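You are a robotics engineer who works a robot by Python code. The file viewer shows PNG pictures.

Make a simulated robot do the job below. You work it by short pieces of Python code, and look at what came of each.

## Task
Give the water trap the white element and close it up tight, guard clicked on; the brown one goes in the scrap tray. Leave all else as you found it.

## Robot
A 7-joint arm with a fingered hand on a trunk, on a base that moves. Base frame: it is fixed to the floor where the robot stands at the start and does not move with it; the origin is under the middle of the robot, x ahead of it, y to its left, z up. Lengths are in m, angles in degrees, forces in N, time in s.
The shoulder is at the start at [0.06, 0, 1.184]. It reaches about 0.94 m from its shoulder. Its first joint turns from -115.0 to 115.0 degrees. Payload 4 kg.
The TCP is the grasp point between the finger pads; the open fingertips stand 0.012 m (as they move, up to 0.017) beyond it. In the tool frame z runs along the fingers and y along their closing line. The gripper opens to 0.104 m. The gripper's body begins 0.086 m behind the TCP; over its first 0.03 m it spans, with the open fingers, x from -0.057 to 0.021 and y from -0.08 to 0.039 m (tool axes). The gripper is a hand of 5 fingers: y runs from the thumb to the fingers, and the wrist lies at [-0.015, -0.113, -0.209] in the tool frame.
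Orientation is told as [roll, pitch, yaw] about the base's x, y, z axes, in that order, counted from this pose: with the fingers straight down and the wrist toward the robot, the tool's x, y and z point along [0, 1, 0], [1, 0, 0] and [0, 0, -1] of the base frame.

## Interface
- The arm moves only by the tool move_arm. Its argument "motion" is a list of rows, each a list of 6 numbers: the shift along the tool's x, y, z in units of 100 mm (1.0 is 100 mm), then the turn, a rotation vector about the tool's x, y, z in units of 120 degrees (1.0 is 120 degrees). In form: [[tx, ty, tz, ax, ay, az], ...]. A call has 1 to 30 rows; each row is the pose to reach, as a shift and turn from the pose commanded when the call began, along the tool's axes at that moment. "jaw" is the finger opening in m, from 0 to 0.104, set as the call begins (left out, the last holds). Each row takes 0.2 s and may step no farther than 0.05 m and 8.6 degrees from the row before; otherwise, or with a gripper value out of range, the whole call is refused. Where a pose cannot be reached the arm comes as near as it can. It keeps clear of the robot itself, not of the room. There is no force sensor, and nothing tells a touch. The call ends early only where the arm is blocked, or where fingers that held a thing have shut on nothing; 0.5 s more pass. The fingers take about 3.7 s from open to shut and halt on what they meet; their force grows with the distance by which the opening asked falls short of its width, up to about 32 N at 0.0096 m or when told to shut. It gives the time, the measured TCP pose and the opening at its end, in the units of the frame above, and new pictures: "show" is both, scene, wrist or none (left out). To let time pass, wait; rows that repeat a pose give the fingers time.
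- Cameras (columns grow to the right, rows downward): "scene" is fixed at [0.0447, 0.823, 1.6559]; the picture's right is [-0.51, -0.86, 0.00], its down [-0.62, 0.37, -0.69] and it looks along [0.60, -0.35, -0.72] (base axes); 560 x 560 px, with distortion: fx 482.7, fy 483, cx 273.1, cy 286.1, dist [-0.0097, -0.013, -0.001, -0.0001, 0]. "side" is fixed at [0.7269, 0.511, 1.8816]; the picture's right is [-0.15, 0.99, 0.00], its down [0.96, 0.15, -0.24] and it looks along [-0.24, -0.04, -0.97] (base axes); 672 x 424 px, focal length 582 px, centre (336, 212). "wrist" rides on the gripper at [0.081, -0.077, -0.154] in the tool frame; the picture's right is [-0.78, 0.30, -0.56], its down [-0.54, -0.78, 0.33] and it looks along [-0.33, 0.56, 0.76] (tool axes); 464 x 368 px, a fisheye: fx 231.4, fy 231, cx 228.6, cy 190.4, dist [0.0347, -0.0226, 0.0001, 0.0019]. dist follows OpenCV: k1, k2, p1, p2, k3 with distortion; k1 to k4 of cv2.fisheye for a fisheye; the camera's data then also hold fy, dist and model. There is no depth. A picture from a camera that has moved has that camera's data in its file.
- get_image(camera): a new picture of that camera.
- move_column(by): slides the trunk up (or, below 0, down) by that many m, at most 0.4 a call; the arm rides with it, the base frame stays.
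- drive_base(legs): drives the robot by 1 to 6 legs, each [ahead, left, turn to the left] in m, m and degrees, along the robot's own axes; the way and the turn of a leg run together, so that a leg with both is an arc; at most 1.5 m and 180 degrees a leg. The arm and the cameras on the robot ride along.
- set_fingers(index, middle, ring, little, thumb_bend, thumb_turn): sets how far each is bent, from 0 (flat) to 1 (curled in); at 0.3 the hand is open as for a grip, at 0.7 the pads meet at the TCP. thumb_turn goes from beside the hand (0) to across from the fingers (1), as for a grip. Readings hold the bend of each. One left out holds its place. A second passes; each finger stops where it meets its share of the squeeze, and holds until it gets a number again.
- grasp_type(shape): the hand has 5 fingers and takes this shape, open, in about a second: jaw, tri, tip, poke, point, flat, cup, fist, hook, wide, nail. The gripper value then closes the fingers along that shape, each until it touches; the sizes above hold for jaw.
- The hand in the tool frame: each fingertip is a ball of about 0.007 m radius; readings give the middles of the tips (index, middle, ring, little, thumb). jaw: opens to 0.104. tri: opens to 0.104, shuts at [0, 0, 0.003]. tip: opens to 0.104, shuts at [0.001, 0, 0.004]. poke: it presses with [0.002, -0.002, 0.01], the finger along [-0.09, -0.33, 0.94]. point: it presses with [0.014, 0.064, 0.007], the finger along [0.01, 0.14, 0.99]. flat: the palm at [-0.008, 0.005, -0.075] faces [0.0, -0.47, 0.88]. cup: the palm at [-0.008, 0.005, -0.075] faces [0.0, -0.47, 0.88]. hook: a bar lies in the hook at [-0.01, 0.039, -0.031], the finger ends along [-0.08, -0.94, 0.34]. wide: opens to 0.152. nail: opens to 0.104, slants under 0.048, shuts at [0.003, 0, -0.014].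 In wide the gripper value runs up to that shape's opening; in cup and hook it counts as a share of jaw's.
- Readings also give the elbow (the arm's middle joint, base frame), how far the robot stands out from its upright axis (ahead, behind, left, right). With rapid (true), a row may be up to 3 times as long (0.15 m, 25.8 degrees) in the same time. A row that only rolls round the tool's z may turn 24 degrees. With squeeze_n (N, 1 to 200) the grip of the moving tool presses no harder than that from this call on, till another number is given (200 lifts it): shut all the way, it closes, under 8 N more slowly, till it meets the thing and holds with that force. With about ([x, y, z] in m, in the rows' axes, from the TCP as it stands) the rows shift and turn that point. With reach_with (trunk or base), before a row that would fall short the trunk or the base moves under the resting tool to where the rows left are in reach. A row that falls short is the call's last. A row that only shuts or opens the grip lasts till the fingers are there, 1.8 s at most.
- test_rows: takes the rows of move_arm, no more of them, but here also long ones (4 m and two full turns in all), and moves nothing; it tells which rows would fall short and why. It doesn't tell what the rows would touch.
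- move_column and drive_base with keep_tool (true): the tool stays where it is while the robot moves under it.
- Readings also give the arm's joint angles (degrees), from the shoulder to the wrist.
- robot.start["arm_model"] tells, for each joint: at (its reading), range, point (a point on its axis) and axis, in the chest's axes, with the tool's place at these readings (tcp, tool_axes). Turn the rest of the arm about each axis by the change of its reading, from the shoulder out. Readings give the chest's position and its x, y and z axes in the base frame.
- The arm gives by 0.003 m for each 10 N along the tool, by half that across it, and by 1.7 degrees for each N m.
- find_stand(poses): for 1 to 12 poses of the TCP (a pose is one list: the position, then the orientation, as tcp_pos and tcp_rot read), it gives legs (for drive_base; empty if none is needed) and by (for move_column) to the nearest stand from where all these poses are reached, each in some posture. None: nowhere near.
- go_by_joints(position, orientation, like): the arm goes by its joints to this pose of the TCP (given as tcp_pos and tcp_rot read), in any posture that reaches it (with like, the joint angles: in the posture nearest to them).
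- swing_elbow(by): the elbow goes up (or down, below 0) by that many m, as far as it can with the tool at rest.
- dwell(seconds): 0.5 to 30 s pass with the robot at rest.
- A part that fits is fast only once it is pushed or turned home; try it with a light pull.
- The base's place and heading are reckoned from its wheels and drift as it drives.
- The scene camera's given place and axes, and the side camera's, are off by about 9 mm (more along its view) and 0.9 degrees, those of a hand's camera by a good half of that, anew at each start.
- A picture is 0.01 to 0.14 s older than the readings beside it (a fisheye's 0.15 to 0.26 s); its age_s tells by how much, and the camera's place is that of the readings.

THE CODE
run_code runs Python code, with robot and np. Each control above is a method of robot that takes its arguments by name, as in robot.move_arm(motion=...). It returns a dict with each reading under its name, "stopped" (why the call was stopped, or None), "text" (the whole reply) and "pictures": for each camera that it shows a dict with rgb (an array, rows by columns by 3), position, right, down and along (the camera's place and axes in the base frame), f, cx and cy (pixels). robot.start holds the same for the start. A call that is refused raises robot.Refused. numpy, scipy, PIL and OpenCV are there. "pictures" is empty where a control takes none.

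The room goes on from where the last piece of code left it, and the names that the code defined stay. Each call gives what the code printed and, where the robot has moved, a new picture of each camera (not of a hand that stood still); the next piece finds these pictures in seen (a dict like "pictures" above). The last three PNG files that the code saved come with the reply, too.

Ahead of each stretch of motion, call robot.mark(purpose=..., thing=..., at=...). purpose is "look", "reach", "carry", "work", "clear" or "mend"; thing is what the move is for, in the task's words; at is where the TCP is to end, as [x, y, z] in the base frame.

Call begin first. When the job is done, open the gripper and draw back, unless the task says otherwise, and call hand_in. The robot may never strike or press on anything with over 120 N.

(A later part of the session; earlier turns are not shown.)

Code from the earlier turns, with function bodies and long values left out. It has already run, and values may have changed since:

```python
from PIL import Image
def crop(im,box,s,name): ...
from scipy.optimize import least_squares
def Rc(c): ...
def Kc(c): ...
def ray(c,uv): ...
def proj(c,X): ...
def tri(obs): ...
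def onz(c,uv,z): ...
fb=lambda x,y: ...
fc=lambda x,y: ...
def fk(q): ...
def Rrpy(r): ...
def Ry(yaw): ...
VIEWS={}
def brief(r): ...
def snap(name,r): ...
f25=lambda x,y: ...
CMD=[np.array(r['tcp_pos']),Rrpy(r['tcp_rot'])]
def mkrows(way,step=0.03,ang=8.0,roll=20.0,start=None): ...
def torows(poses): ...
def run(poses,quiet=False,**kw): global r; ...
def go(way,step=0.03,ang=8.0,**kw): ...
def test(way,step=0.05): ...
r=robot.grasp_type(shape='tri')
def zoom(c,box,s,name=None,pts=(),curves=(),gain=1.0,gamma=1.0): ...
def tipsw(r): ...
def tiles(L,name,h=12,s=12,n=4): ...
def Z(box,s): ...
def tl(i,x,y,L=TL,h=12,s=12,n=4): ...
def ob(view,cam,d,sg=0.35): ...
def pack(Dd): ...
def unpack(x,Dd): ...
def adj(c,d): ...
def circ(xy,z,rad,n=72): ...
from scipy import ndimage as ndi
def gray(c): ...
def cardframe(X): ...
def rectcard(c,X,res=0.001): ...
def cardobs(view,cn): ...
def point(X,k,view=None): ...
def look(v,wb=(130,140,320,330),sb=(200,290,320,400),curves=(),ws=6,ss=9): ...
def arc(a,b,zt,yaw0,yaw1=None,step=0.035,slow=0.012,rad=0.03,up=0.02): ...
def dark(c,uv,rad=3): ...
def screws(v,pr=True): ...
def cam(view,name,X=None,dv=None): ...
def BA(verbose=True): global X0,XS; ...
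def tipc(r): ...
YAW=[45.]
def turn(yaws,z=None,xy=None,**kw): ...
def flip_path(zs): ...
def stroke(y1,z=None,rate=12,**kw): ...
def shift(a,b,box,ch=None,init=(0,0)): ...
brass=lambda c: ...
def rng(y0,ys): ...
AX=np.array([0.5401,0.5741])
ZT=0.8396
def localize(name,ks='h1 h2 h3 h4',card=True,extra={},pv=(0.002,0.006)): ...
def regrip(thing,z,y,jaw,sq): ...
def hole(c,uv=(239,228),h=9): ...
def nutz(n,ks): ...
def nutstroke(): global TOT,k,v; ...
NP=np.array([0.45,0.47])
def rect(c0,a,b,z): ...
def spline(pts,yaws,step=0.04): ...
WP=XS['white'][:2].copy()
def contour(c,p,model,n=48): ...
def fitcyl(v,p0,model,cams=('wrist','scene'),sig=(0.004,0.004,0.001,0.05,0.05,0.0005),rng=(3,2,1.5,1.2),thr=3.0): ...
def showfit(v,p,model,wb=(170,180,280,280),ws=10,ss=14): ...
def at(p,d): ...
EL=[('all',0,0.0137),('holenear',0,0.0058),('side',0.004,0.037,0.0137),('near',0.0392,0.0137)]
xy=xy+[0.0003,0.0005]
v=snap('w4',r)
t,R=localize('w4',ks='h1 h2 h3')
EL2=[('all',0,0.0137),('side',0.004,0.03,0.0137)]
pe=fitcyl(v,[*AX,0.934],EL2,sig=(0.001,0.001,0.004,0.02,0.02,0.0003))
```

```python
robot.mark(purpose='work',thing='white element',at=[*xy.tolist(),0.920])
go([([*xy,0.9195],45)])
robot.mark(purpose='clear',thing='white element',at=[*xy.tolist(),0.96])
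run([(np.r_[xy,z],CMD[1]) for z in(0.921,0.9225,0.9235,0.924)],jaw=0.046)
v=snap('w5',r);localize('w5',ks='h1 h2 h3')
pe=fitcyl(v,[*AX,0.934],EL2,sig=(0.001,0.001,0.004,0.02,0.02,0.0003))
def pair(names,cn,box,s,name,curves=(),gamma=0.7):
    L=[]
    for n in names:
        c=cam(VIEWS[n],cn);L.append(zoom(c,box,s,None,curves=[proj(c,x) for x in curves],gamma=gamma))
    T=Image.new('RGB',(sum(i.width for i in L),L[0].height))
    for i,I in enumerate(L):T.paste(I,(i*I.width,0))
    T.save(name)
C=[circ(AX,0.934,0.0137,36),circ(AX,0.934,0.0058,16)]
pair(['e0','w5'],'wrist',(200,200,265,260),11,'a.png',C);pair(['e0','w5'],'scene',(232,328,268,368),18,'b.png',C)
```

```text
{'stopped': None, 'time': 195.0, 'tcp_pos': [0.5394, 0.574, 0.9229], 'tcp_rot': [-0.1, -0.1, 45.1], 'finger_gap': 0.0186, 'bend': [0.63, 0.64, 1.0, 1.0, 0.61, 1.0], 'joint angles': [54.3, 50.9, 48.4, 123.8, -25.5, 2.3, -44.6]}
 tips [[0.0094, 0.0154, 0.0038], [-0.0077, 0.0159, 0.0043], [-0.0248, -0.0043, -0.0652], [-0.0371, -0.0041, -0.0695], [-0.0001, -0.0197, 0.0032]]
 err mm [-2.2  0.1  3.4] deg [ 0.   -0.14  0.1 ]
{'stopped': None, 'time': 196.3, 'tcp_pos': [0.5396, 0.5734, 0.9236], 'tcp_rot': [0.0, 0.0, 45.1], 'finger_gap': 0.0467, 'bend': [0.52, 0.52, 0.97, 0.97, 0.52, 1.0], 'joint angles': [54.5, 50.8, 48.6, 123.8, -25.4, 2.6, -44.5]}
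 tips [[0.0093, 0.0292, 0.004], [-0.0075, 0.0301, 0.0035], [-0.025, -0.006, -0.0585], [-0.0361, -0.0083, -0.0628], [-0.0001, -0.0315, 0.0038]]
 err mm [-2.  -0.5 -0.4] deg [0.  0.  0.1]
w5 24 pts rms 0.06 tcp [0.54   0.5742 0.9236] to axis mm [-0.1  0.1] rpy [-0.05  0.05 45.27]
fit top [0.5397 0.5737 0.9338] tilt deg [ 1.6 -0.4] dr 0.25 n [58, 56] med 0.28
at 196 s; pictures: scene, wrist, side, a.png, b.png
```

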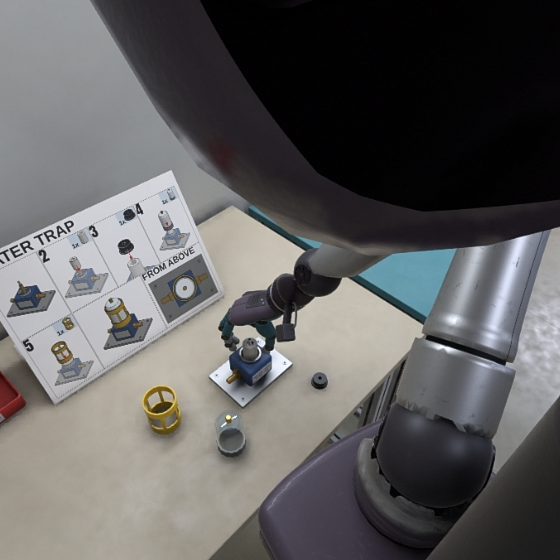

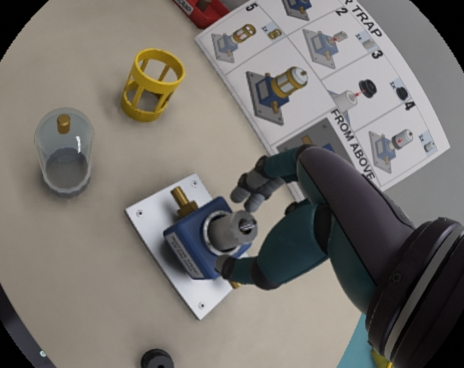

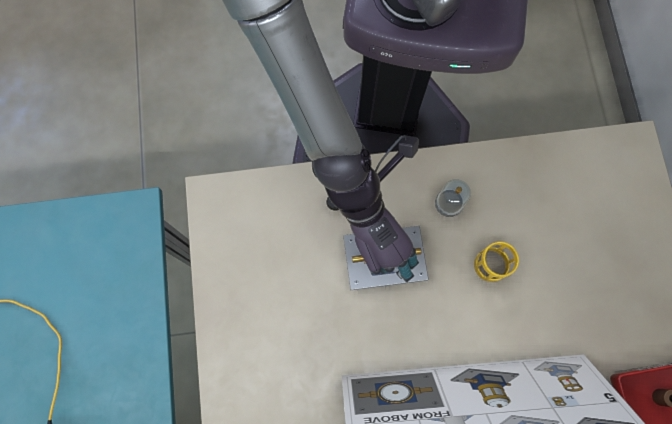

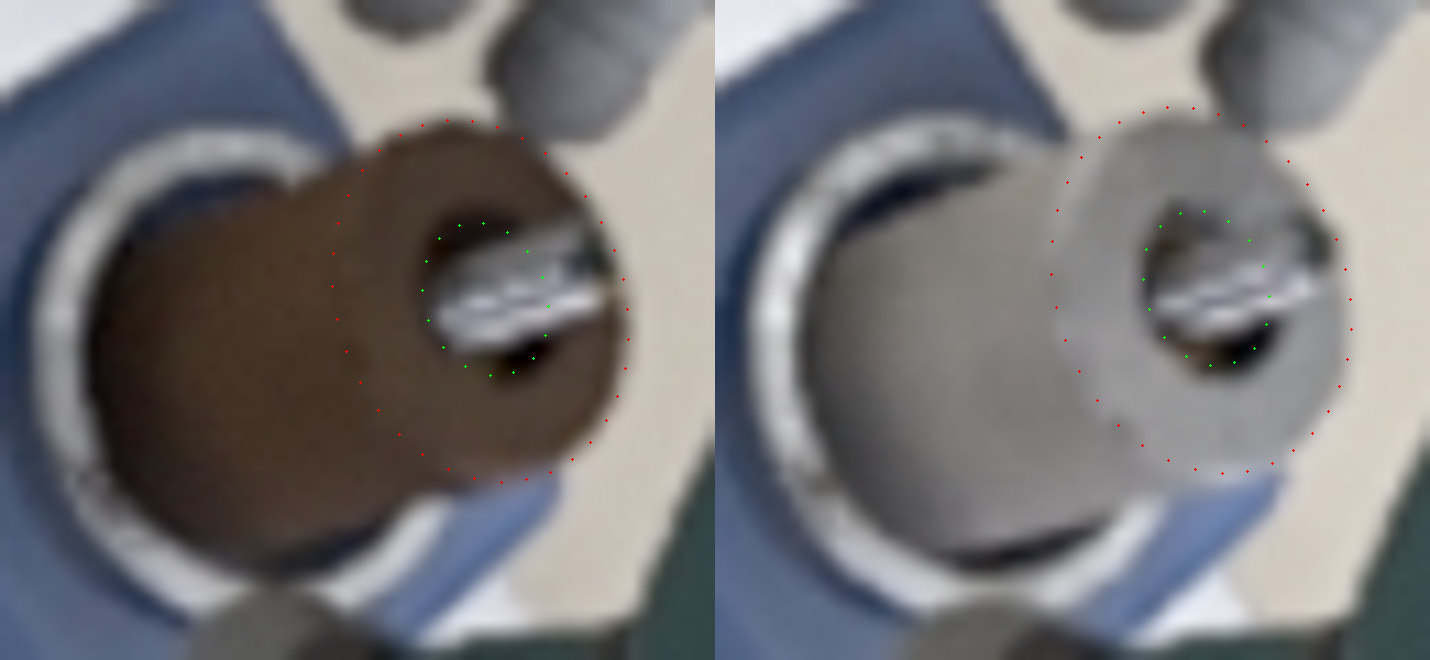

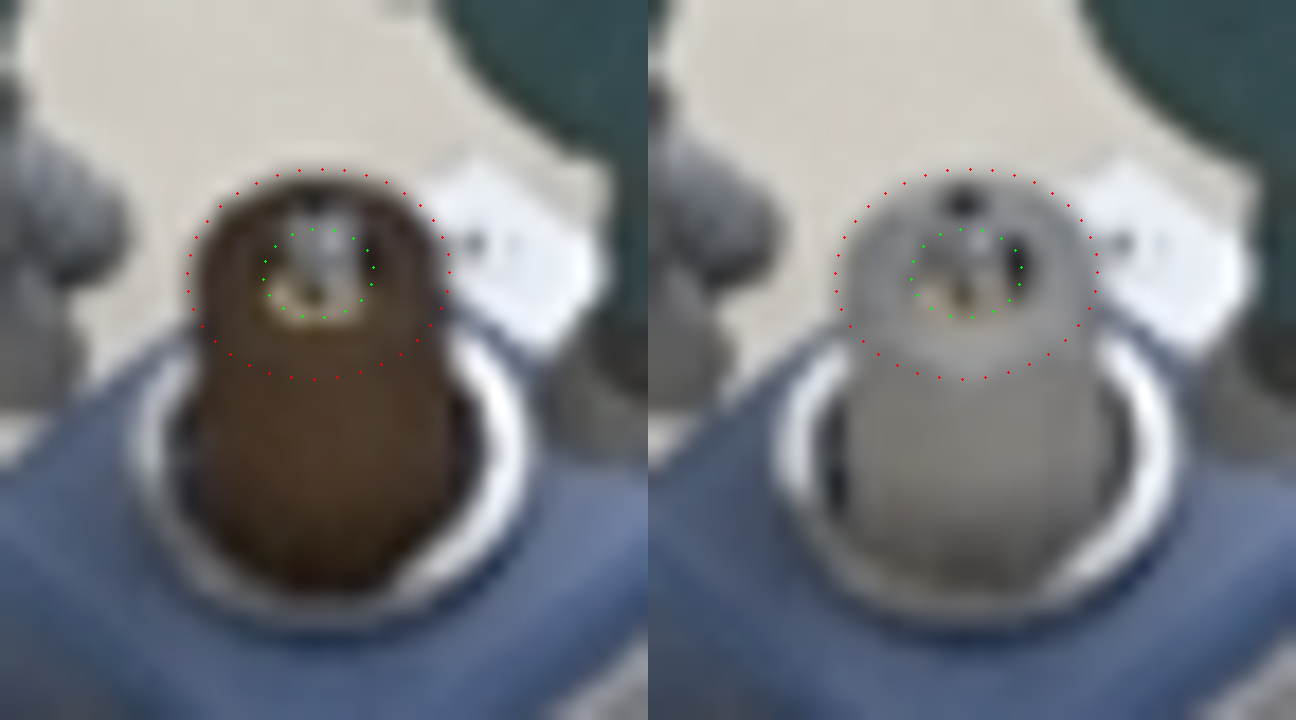

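```python
NUT=[('all',0,0.013),('holenear',0,0.0033),('near',0.016,0.016)]
pn=fitcyl(VIEWS['w1'],[*NP,ZT+0.016],NUT,cams=('wrist','scene','side'),sig=(0.004,0.004,0.002,0.001,0.001,0.0005))
localize('n13',ks='h2');fitcyl(VIEWS['n13'],[*NP,ZT+0.016],NUT,sig=(0.004,0.004,0.002,0.001,0.001,0.0005))
fitcyl(VIEWS['n0'],[*AX,0.950],NUT,sig=(0.004,0.004,0.002,0.001,0.001,0.0005))
g=np.r_[pn[:2]+0.0008*np.array([np.cos(1.08),np.sin(1.08)]),0.8533]
robot.mark(purpose='reach',thing='black retainer',at=g.tolist())
w=arc(CMD[0],[*g[:2],0.863],(0.965,0.935),45,62,up=0.021,slow=0.025)+[([*g[:2],0.857],62),([*g[:2],0.8555],62)]
go(w);YAW[0]=62
v=snap('m0',r);t,R=localize('m0',ks='h2')
pn=fitcyl(v,pn[:3],NUT,sig=(0.004,0.004,0.0005,0.001,0.001,0.0005));print('nut in tool frame mm',R.T@(pn[:3]-t)*1000)
showfit(v,pn,NUT)
```

```text
fit top [0.4495 0.4695 0.856 ] tilt deg [-0. -0.] dr 0.36 n [84, 84, 77] med 0.19
n13 23 pts rms 0.05 tcp [0.4484 0.47   0.8531] to axis mm [ -91.7 -104.1] rpy [ 0.02 -0.15 62.14]
fit top [0.4491 0.4698 0.8565] tilt deg [-0. -0.] dr 0.27 n [84, 82] med 0.19
fit top [0.5398 0.5742 0.9506] tilt deg [ 0. -0.] dr 0.24 n [76, 83] med 0.18
{'stopped': None, 'time': 199.8, 'tcp_pos': [0.4501, 0.4707, 0.854], 'tcp_rot': [0.0, 0.0, 62.2], 'finger_gap': 0.0465, 'bend': [0.52, 0.53, 0.95, 0.96, 0.52, 1.0], 'joint angles': [83.3, 71.4, 52.0, 121.1, -41.7, 23.6, -73.7]}
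 tips [[0.0093, 0.0292, 0.004], [-0.0075, 0.0301, 0.0035], [-0.0252, -0.0075, -0.0563], [-0.0372, -0.0082, -0.0621], [-0.0001, -0.0315, 0.0038]]
 err mm [ 0.3  0.5 -1.5] deg [0.  0.  0.2]
m0 23 pts rms 0.05 tcp [0.4491 0.4699 0.855 ] to axis mm [ -91.  -104.2] rpy [-0.    0.14 62.28]
fit top [0.4495 0.4696 0.8562] tilt deg [-0. -0.] dr 0.3 n [82, 84] med 0.21
nut in tool frame mm [-0.4841 -0.1004 -1.2642]
at 200 s; pictures: scene, wrist, side, a.png, b.png
```

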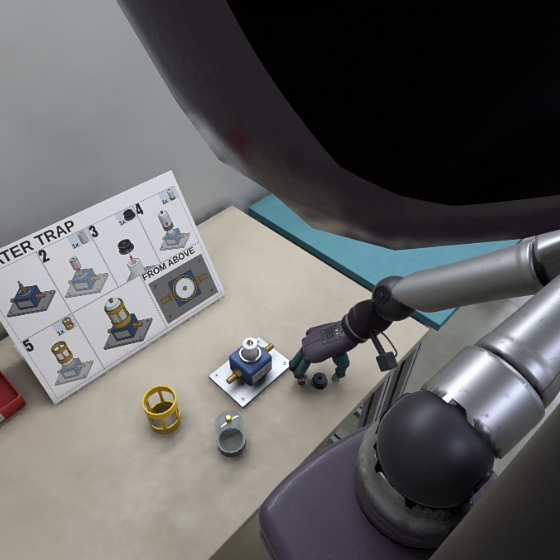

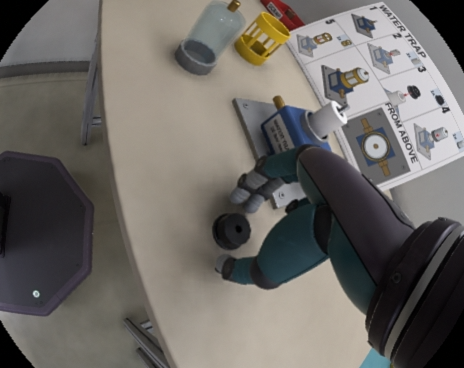

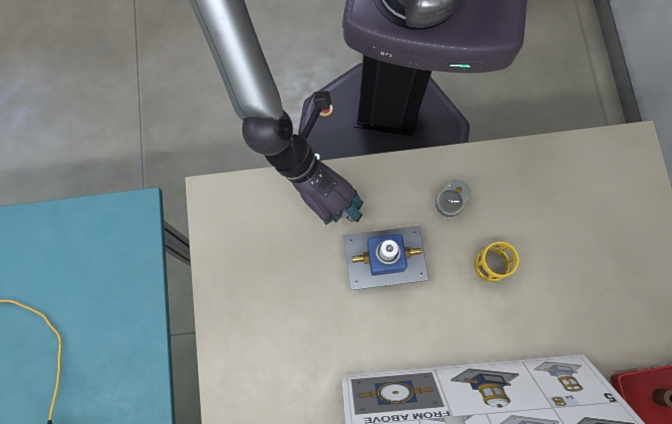

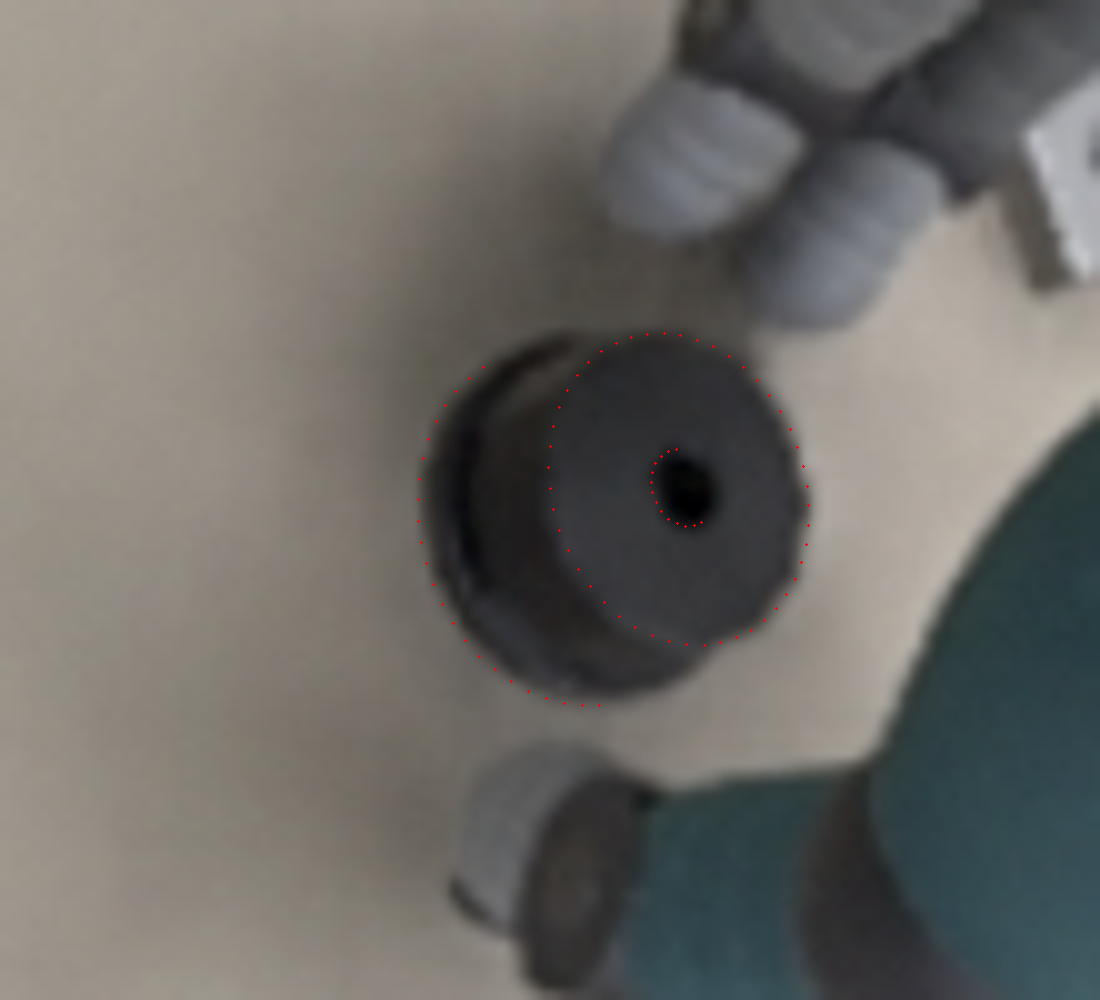

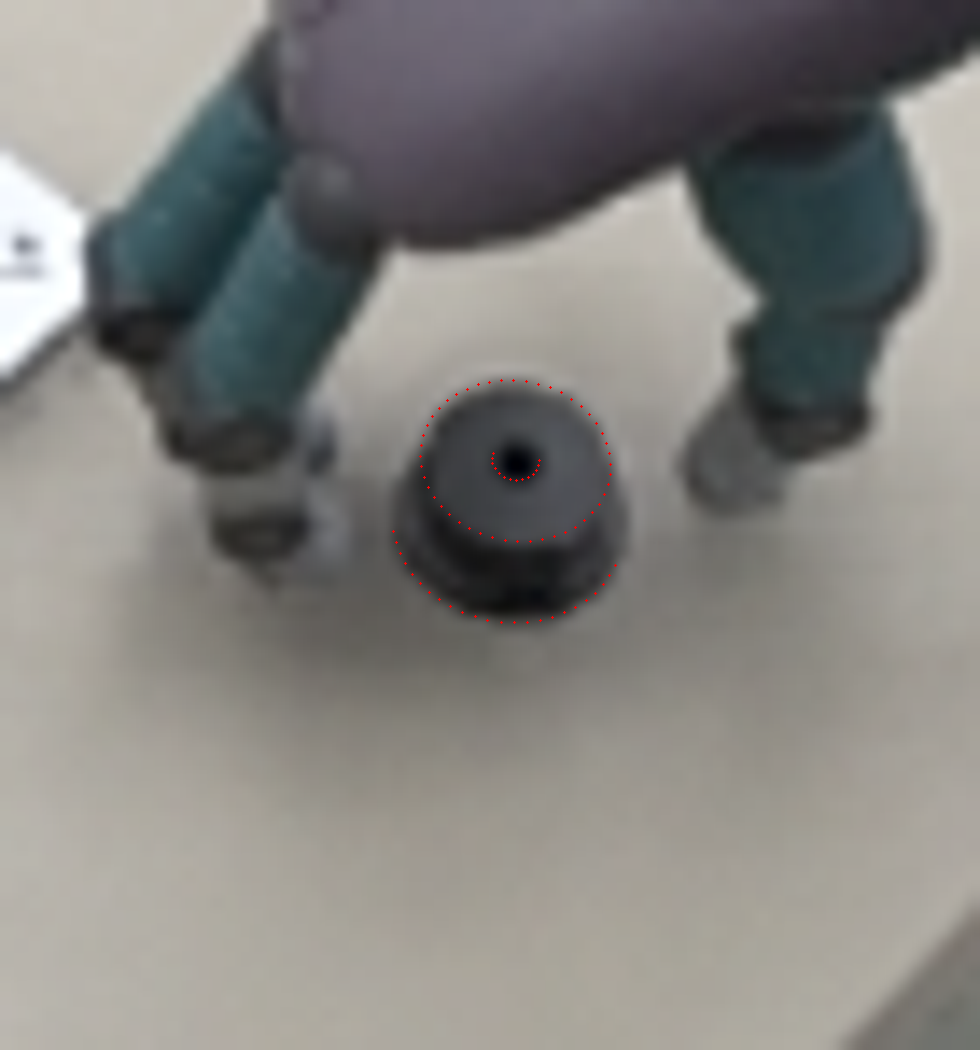

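```python
g2=np.r_[g[:2]+[0.0006,0.0002],0.8535]
run([(g2,CMD[1])]*6,jaw=0.0,squeeze_n=14);print(tipc(r));v=snap('m1',r);t,R=localize('m1',ks='h2')
pn=fitcyl(v,pn[:3],NUT,sig=(0.004,0.004,0.0005,0.03,0.03,0.0005));print('nut in tool frame mm',R.T@(pn[:3]-t)*1000)
assert 0.016<r['finger_gap']<0.026
robot.mark(purpose='carry',thing='black retainer onto the stud',at=[*AX.tolist(),0.952])
xy=AX+[0.0012,-0.0003]
w=[(CMD[0]+[0,0,0.008],62)]+arc(CMD[0],[*xy,0.970],(0.945,0.98),62,45,up=0.028,slow=0.01)+[([*xy,0.966],45),([*xy,0.965],45),([*xy,0.9648],45)]
go(w);YAW[0]=45
v=snap('m2',r);t,R=localize('m2',ks='h1 h2 h3')
for cs in(('wrist',),('wrist','scene')):
    pn=fitcyl(v,t+[0,0,0.003],NUT,cams=cs,sig=(0.004,0.004,0.0007,0.05,0.05,0.0005));print('tool',R.T@(pn[:3]-t)*1000,'top/bottom off mm',(at(pn,0)[:2]-AX)*1000,(at(pn,0.016)[:2]-AX)*1000)
showfit(v,pn,NUT)
```

```text
{'stopped': None, 'time': 201.5, 'tcp_pos': [0.4487, 0.4708, 0.8536], 'tcp_rot': [0.0, 0.0, 62.2], 'finger_gap': 0.0194, 'bend': [0.63, 0.64, 0.98, 0.98, 0.6, 1.0], 'joint angles': [83.3, 71.5, 51.9, 121.0, -41.8, 23.6, -73.8]}
 tips [[0.0095, 0.015, 0.0051], [-0.0091, 0.0148, 0.0041], [-0.0251, -0.0064, -0.0588], [-0.0357, -0.0077, -0.0652], [0.0004, -0.0213, 0.0029]]
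 err mm [-1.7  0.4  0.1] deg [0.  0.  0.2]
(array([ 0.4, -2. ]), np.float64(19.3), array([0.4474, 0.4692, 0.8536]))
m1 23 pts rms 0.04 tcp [0.4499 0.4699 0.8536] to axis mm [ -90.2 -104.2] rpy [-0.03  0.12 62.27]
fit top [0.4491 0.4684 0.856 ] tilt deg [-1.7  1.4] dr 0.27 n [68, 79] med 0.17
nut in tool frame mm [-0.0184 -1.7385 -2.4   ]
{'stopped': None, 'time': 204.4, 'tcp_pos': [0.5413, 0.5754, 0.9638], 'tcp_rot': [-0.1, 0.0, 45.3], 'finger_gap': 0.0183, 'bend': [0.63, 0.64, 1.0, 1.0, 0.61, 1.0], 'joint angles': [59.6, 46.2, 56.1, 124.4, -24.3, 8.5, -42.4]}
 tips [[0.0097, 0.0152, 0.004], [-0.0091, 0.0148, 0.0041], [-0.0247, -0.0048, -0.065], [-0.0372, -0.0062, -0.0703], [0.0003, -0.0199, 0.0029]]
 err mm [ 0.   1.6 -1. ] deg [-0.07 -0.07  0.3 ]
m2 24 pts rms 0.06 tcp [0.5408 0.5751 0.9644] to axis mm [0.7 1. ] rpy [-0.09 -0.07 45.35]
fit top [0.5401 0.5745 0.9673] tilt deg [0.9 1.7] dr 0.22 n [72] med 0.22
tool [ 0.0118 -0.9704 -2.9063] top/bottom off mm [-0.0192  0.3664] [-0.275 -0.118]
fit top [0.5399 0.5745 0.9673] tilt deg [0.6 2. ] dr 0.23 n [71, 74] med 0.21
tool [ 0.1691 -1.0763 -2.9521] top/bottom off mm [-0.2057  0.4016] [-0.3641 -0.1681]
at 204 s; pictures: scene, wrist, side, a.png, b.png
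```

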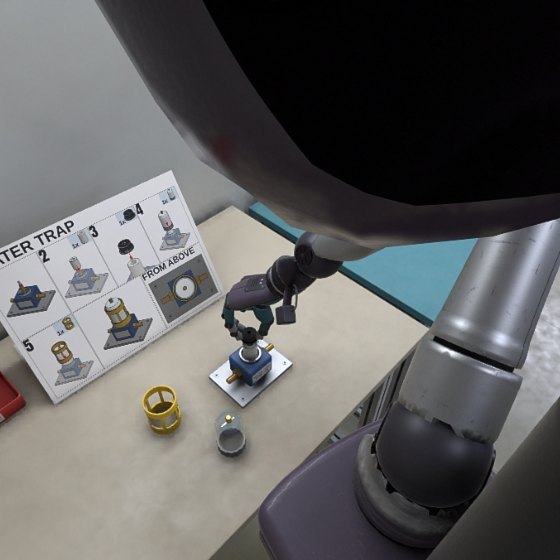

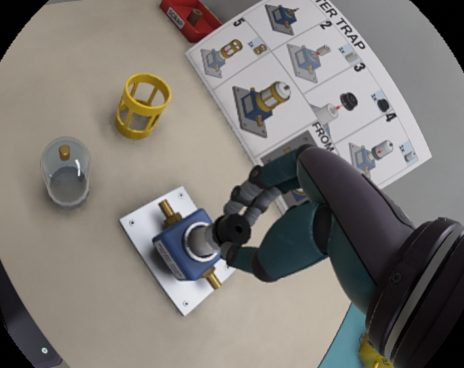

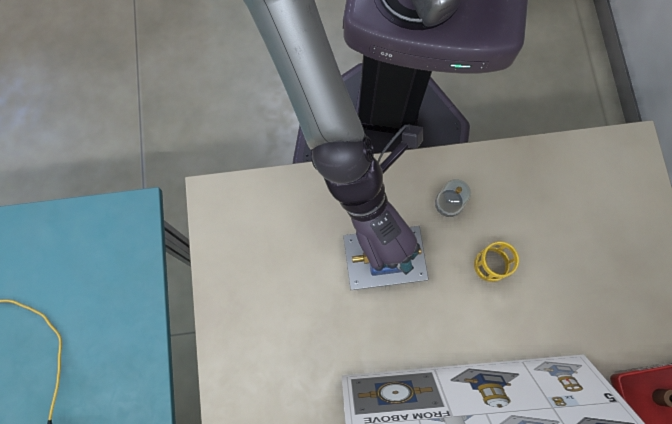

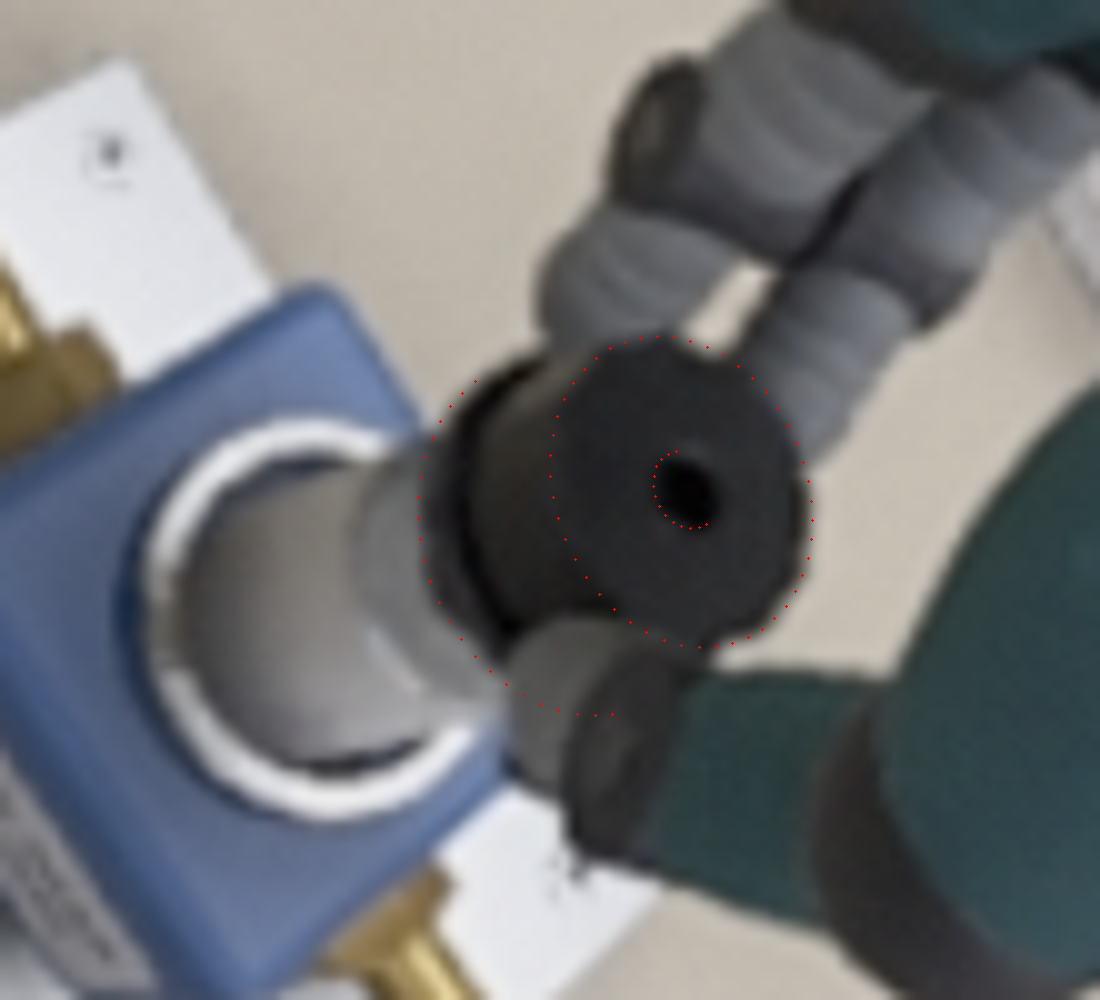

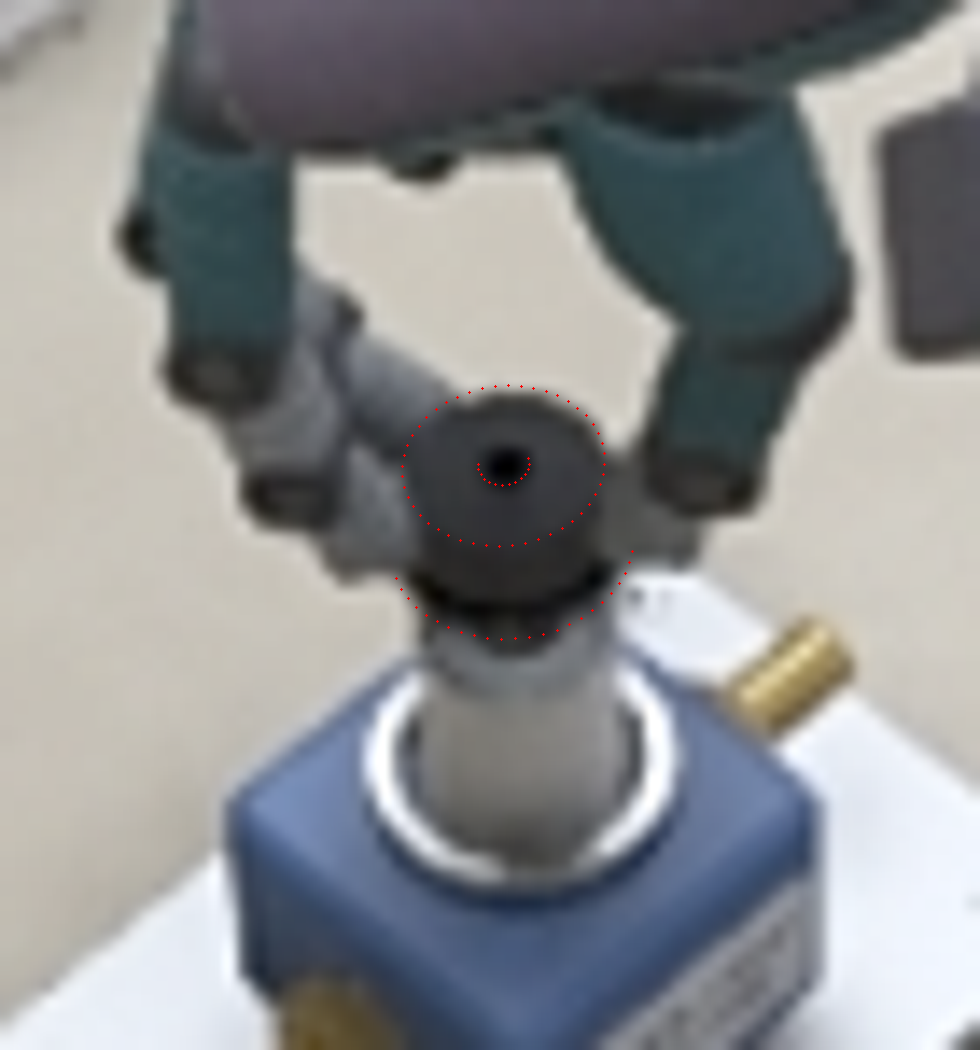

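```python
go([([*xy,0.955],45,0.002)])
if r['e'][2]<0.002: go([([*xy,0.950],45,0.002),([*xy,0.9497],45)])
v=snap('m3',r);t,R=localize('m3',ks='h1 h2 h3')
pn=fitcyl(v,t+[0,0,0.003],NUT,sig=(0.002,0.002,0.002,0.05,0.05,0.0005));print('tool',R.T@(pn[:3]-t)*1000,'top/bottom off mm',(at(pn,0)[:2]-AX)*1000,(at(pn,0.016)[:2]-AX)*1000)
showfit(v,pn,NUT)
```

```text
{'stopped': None, 'time': 206.4, 'tcp_pos': [0.5407, 0.5744, 0.9553], 'tcp_rot': [0.0, 0.0, 44.8], 'finger_gap': 0.0191, 'bend': [0.64, 0.64, 1.0, 1.0, 0.6, 1.0], 'joint angles': [58.4, 47.1, 54.1, 124.3, -24.7, 6.9, -42.4]}
 tips [[0.0097, 0.0152, 0.004], [-0.0091, 0.0148, 0.0041], [-0.0253, -0.0047, -0.0665], [-0.037, -0.0051, -0.0702], [0.0003, -0.0199, 0.0029]]
 err mm [-0.6  0.6  0.3] deg [ 0.   0.  -0.2]
{'stopped': None, 'time': 207.3, 'tcp_pos': [0.5417, 0.5748, 0.9525], 'tcp_rot': [-0.1, -0.2, 44.8], 'finger_gap': 0.0195, 'bend': [0.64, 0.64, 1.0, 1.0, 0.6, 1.0], 'joint angles': [57.9, 47.6, 53.5, 124.4, -25.0, 6.1, -42.5]}
 tips [[0.0097, 0.0152, 0.004], [-0.0097, 0.0148, 0.0027], [-0.0253, -0.0047, -0.0665], [-0.037, -0.0051, -0.0702], [0.0003, -0.0199, 0.0029]]
 err mm [0.4 1.  2.8] deg [ 0.07 -0.21 -0.2 ]
m3 24 pts rms 0.06 tcp [0.5413 0.5747 0.9515] to axis mm [1.2 0.6] rpy [-0.13 -0.19 44.96]
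fit top [0.5407 0.5742 0.9536] tilt deg [1.3 1.3] dr 0.38 n [69, 76] med 0.19
tool [ 0.0647 -0.8091 -2.0473] top/bottom off mm [0.6105 0.0639] [ 0.2531 -0.3125]
at 207 s; pictures: scene, wrist, side, a.png, b.png
```

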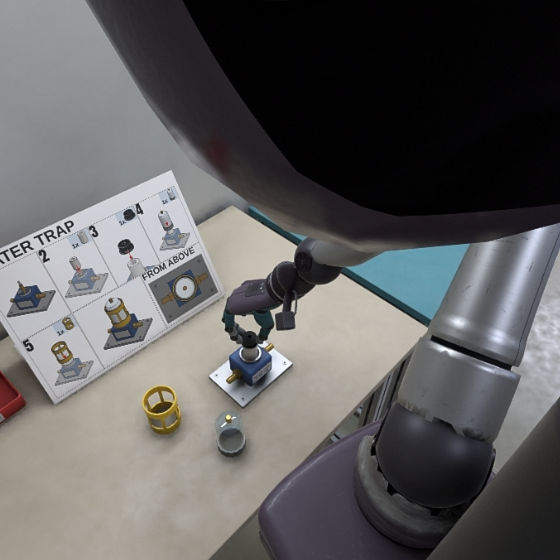

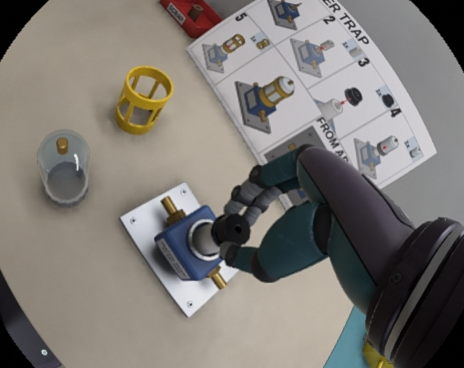

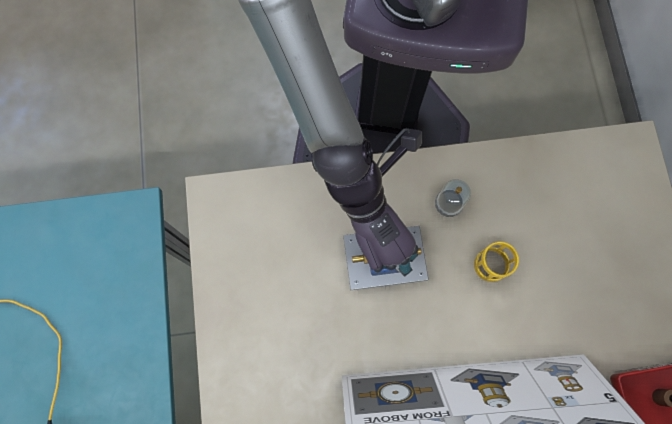

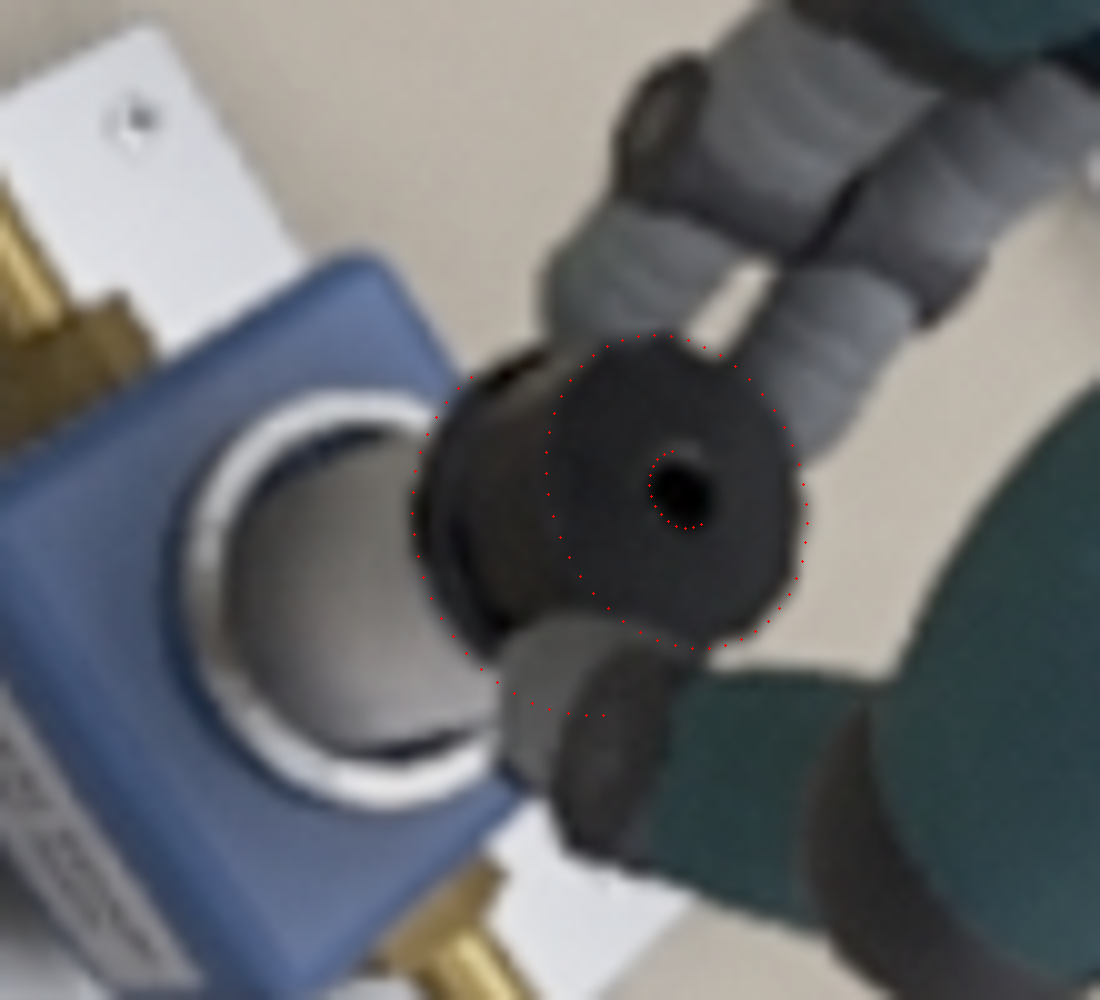

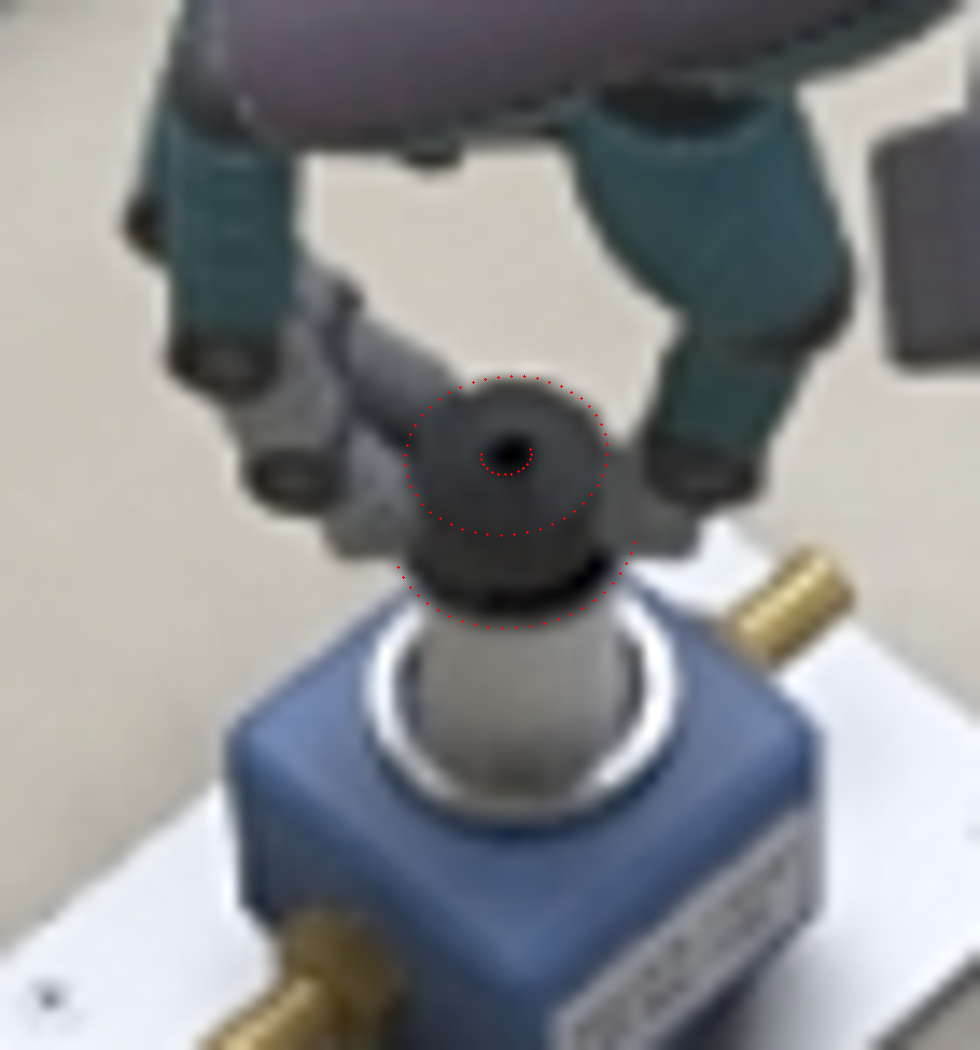

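```python
def stroke(y1,z=None,rate=12,**kw):
    y0=YAW[0];s=np.sign(y1-y0);tot=abs(y1-y0);head=[5,8];tail=[8,6,2]
    mid=tot-sum(head)-sum(tail);n=int(np.ceil(mid/rate));st=head+[mid/n]*n+tail
    ys=y0+s*np.cumsum(st);z0=CMD[0][2];z=z0 if z is None else z;xy0=CMD[0][:2].copy()
    fr=[0.25,0.5]+[0.5]*n+[0.75,1,1];fx=[0.5]+[1]*(n+4)
    r=run([(np.r_[xy0+(AX-xy0)*h,z0+(z-z0)*f],Ry(y)) for y,f,h in zip(ys,fr,fx)],**kw);YAW[0]=y1;print(' tipc',tipc(r));return r
def nutfit(n,ks):
    t,R=localize(n,ks=ks,card=False);return fitcyl(VIEWS[n],[*(AX+[-0.0002,0]),t[2]+0.0025],NUT,cams=('wrist',),sig=(0.0002,0.0002,0.004,0.001,0.001,0.0005))[2]
for n in('n2','n5','nA8','nA9','nA10'):nutfit(n,'h1 h3 h4')
print('---')
rng(45,range(35,-141,-12))
robot.mark(purpose='work',thing='black retainer',at=[*AX.tolist(),0.9495])
stroke(-140,z=0.9495);ON=185;snap('m4',r);nutfit('m4','h1 h3 h4')
assert r['stopped'] is None and r['finger_gap']>0.015
regrip('black retainer',0.951,195,0.044,16);snap('m5',r);nutfit('m5','h1 h3 h4')
robot.mark(purpose='work',thing='black retainer',at=[*AX.tolist(),0.949])
stroke(-140,z=0.9488,rate=12.5);ON+=335;v=snap('m6',r);nutfit('m6','h1 h3 h4')
look(v,curves=[circ(AX,0.9506,0.013,40)])
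```

```text
n2 3 pts rms 0.11 tcp [0.5405 0.5736 0.9488] to axis mm [ 0.4 -0.5] rpy [  -0.26   -0.22 -139.91]
fit top [0.5399 0.5742 0.9511] tilt deg [-0.  0.] dr 0.18 n [77] med 0.25
n5 3 pts rms 0.1 tcp [0.541  0.5727 0.9496] to axis mm [ 0.9 -1.4] rpy [   0.1    -0.37 -139.86]
fit top [0.5399 0.5742 0.9519] tilt deg [-0. -0.] dr 0.17 n [76] med 0.28
nA8 3 pts rms 0.17 tcp [0.5411 0.5737 0.9504] to axis mm [ 1.  -0.4] rpy [  -0.21   -0.4  -139.9 ]
fit top [0.5399 0.574  0.953 ] tilt deg [0. 0.] dr 0.41 n [77] med 0.32
nA9 3 pts rms 0.08 tcp [0.541  0.573  0.9518] to axis mm [ 0.9 -1.1] rpy [  -0.16   -0.23 -139.9 ]
fit top [0.5399 0.5741 0.9542] tilt deg [-0.  0.] dr 0.23 n [75] med 0.24
nA10 3 pts rms 0.09 tcp [0.5407 0.5737 0.952 ] to axis mm [ 0.6 -0.4] rpy [   0.05   -0.21 -139.93]
fit top [0.5399 0.5742 0.9549] tilt deg [0. 0.] dr 0.33 n [77] med 0.18
---
every row is in reach
{'stopped': None, 'time': 211.3, 'tcp_pos': [0.5375, 0.5743, 0.9508], 'tcp_rot': [0.1, -0.4, -139.8], 'finger_gap': 0.0202, 'bend': [0.64, 0.64, 1.0, 1.0, 0.61, 1.0], 'joint angles': [-2.5, 46.5, 14.6, 94.9, 153.9, -77.2, -10.6]}
 tips [[0.0091, 0.0148, 0.0038], [-0.0088, 0.0158, 0.0021], [-0.0253, -0.0047, -0.0665], [-0.037, -0.0051, -0.0702], [0.0003, -0.0199, 0.0029]]
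 err mm [-2.6  0.2  1.3] deg [-0.33  0.24  0.2 ]
 tipc (array([-0.8, -1.2]), np.float64(18.8), array([0.5379, 0.5756, 0.9508]))
m4 3 pts rms 0.11 tcp [0.5393 0.5732 0.9515] to axis mm [-0.8 -0.9] rpy [  -0.07   -0.52 -138.36]
fit top [0.5399 0.5741 0.9546] tilt deg [-0.  0.] dr 0.16 n [78] med 0.2
 tipc (array([0.2, 0. ]), np.float64(30.3), array([0.5374, 0.5742, 0.9512]))
{'stopped': None, 'time': 219.3, 'tcp_pos': [0.5372, 0.5744, 0.9515], 'tcp_rot': [-0.1, -0.1, -165.2], 'finger_gap': 0.0211, 'bend': [0.63, 0.63, 0.98, 0.99, 0.6, 1.0], 'joint angles': [33.6, 73.6, 68.7, 90.2, -52.2, 100.7, -147.3]}
 tips [[0.0087, 0.0158, 0.0039], [-0.0086, 0.0157, 0.0034], [-0.025, -0.0069, -0.0589], [-0.0363, -0.0078, -0.0653], [-0.0004, -0.021, 0.0039]]
 err mm [-2.9  0.3  0.5] deg [ 0.07  0.12 -0.2 ]
m5 3 pts rms 0.06 tcp [0.5394 0.5728 0.952 ] to axis mm [-0.7 -1.3] rpy [  -0.2    -0.2  -164.93]
fit top [0.5399 0.5741 0.9549] tilt deg [-0.  0.] dr 0.17 n [77] med 0.34
{'stopped': None, 'time': 225.8, 'tcp_pos': [0.5374, 0.5744, 0.9509], 'tcp_rot': [-0.2, -0.4, -139.9], 'finger_gap': 0.0182, 'bend': [0.64, 0.63, 1.0, 1.0, 0.61, 1.0], 'joint angles': [-0.4, 46.9, 17.4, 94.7, 152.3, -78.0, -9.4]}
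 tips [[0.0095, 0.0152, 0.0037], [-0.0086, 0.0157, 0.0034], [-0.0251, -0.0043, -0.0662], [-0.0367, -0.0063, -0.0697], [0.0004, -0.0198, 0.0032]]
 err mm [-2.7  0.3  2.1] deg [-0.1   0.43  0.1 ]
 tipc (array([-0., -1.]), np.float64(18.8), array([0.5382, 0.5751, 0.9509]))
m6 3 pts rms 0.19 tcp [0.5397 0.573  0.9515] to axis mm [-0.4 -1.1] rpy [  -0.21   -0.41 -138.63]
fit top [0.5399 0.5739 0.9544] tilt deg [-0. -0.] dr 0.13 n [78] med 0.21
at 226 s; pictures: scene, wrist, side, a.png, b.png
```

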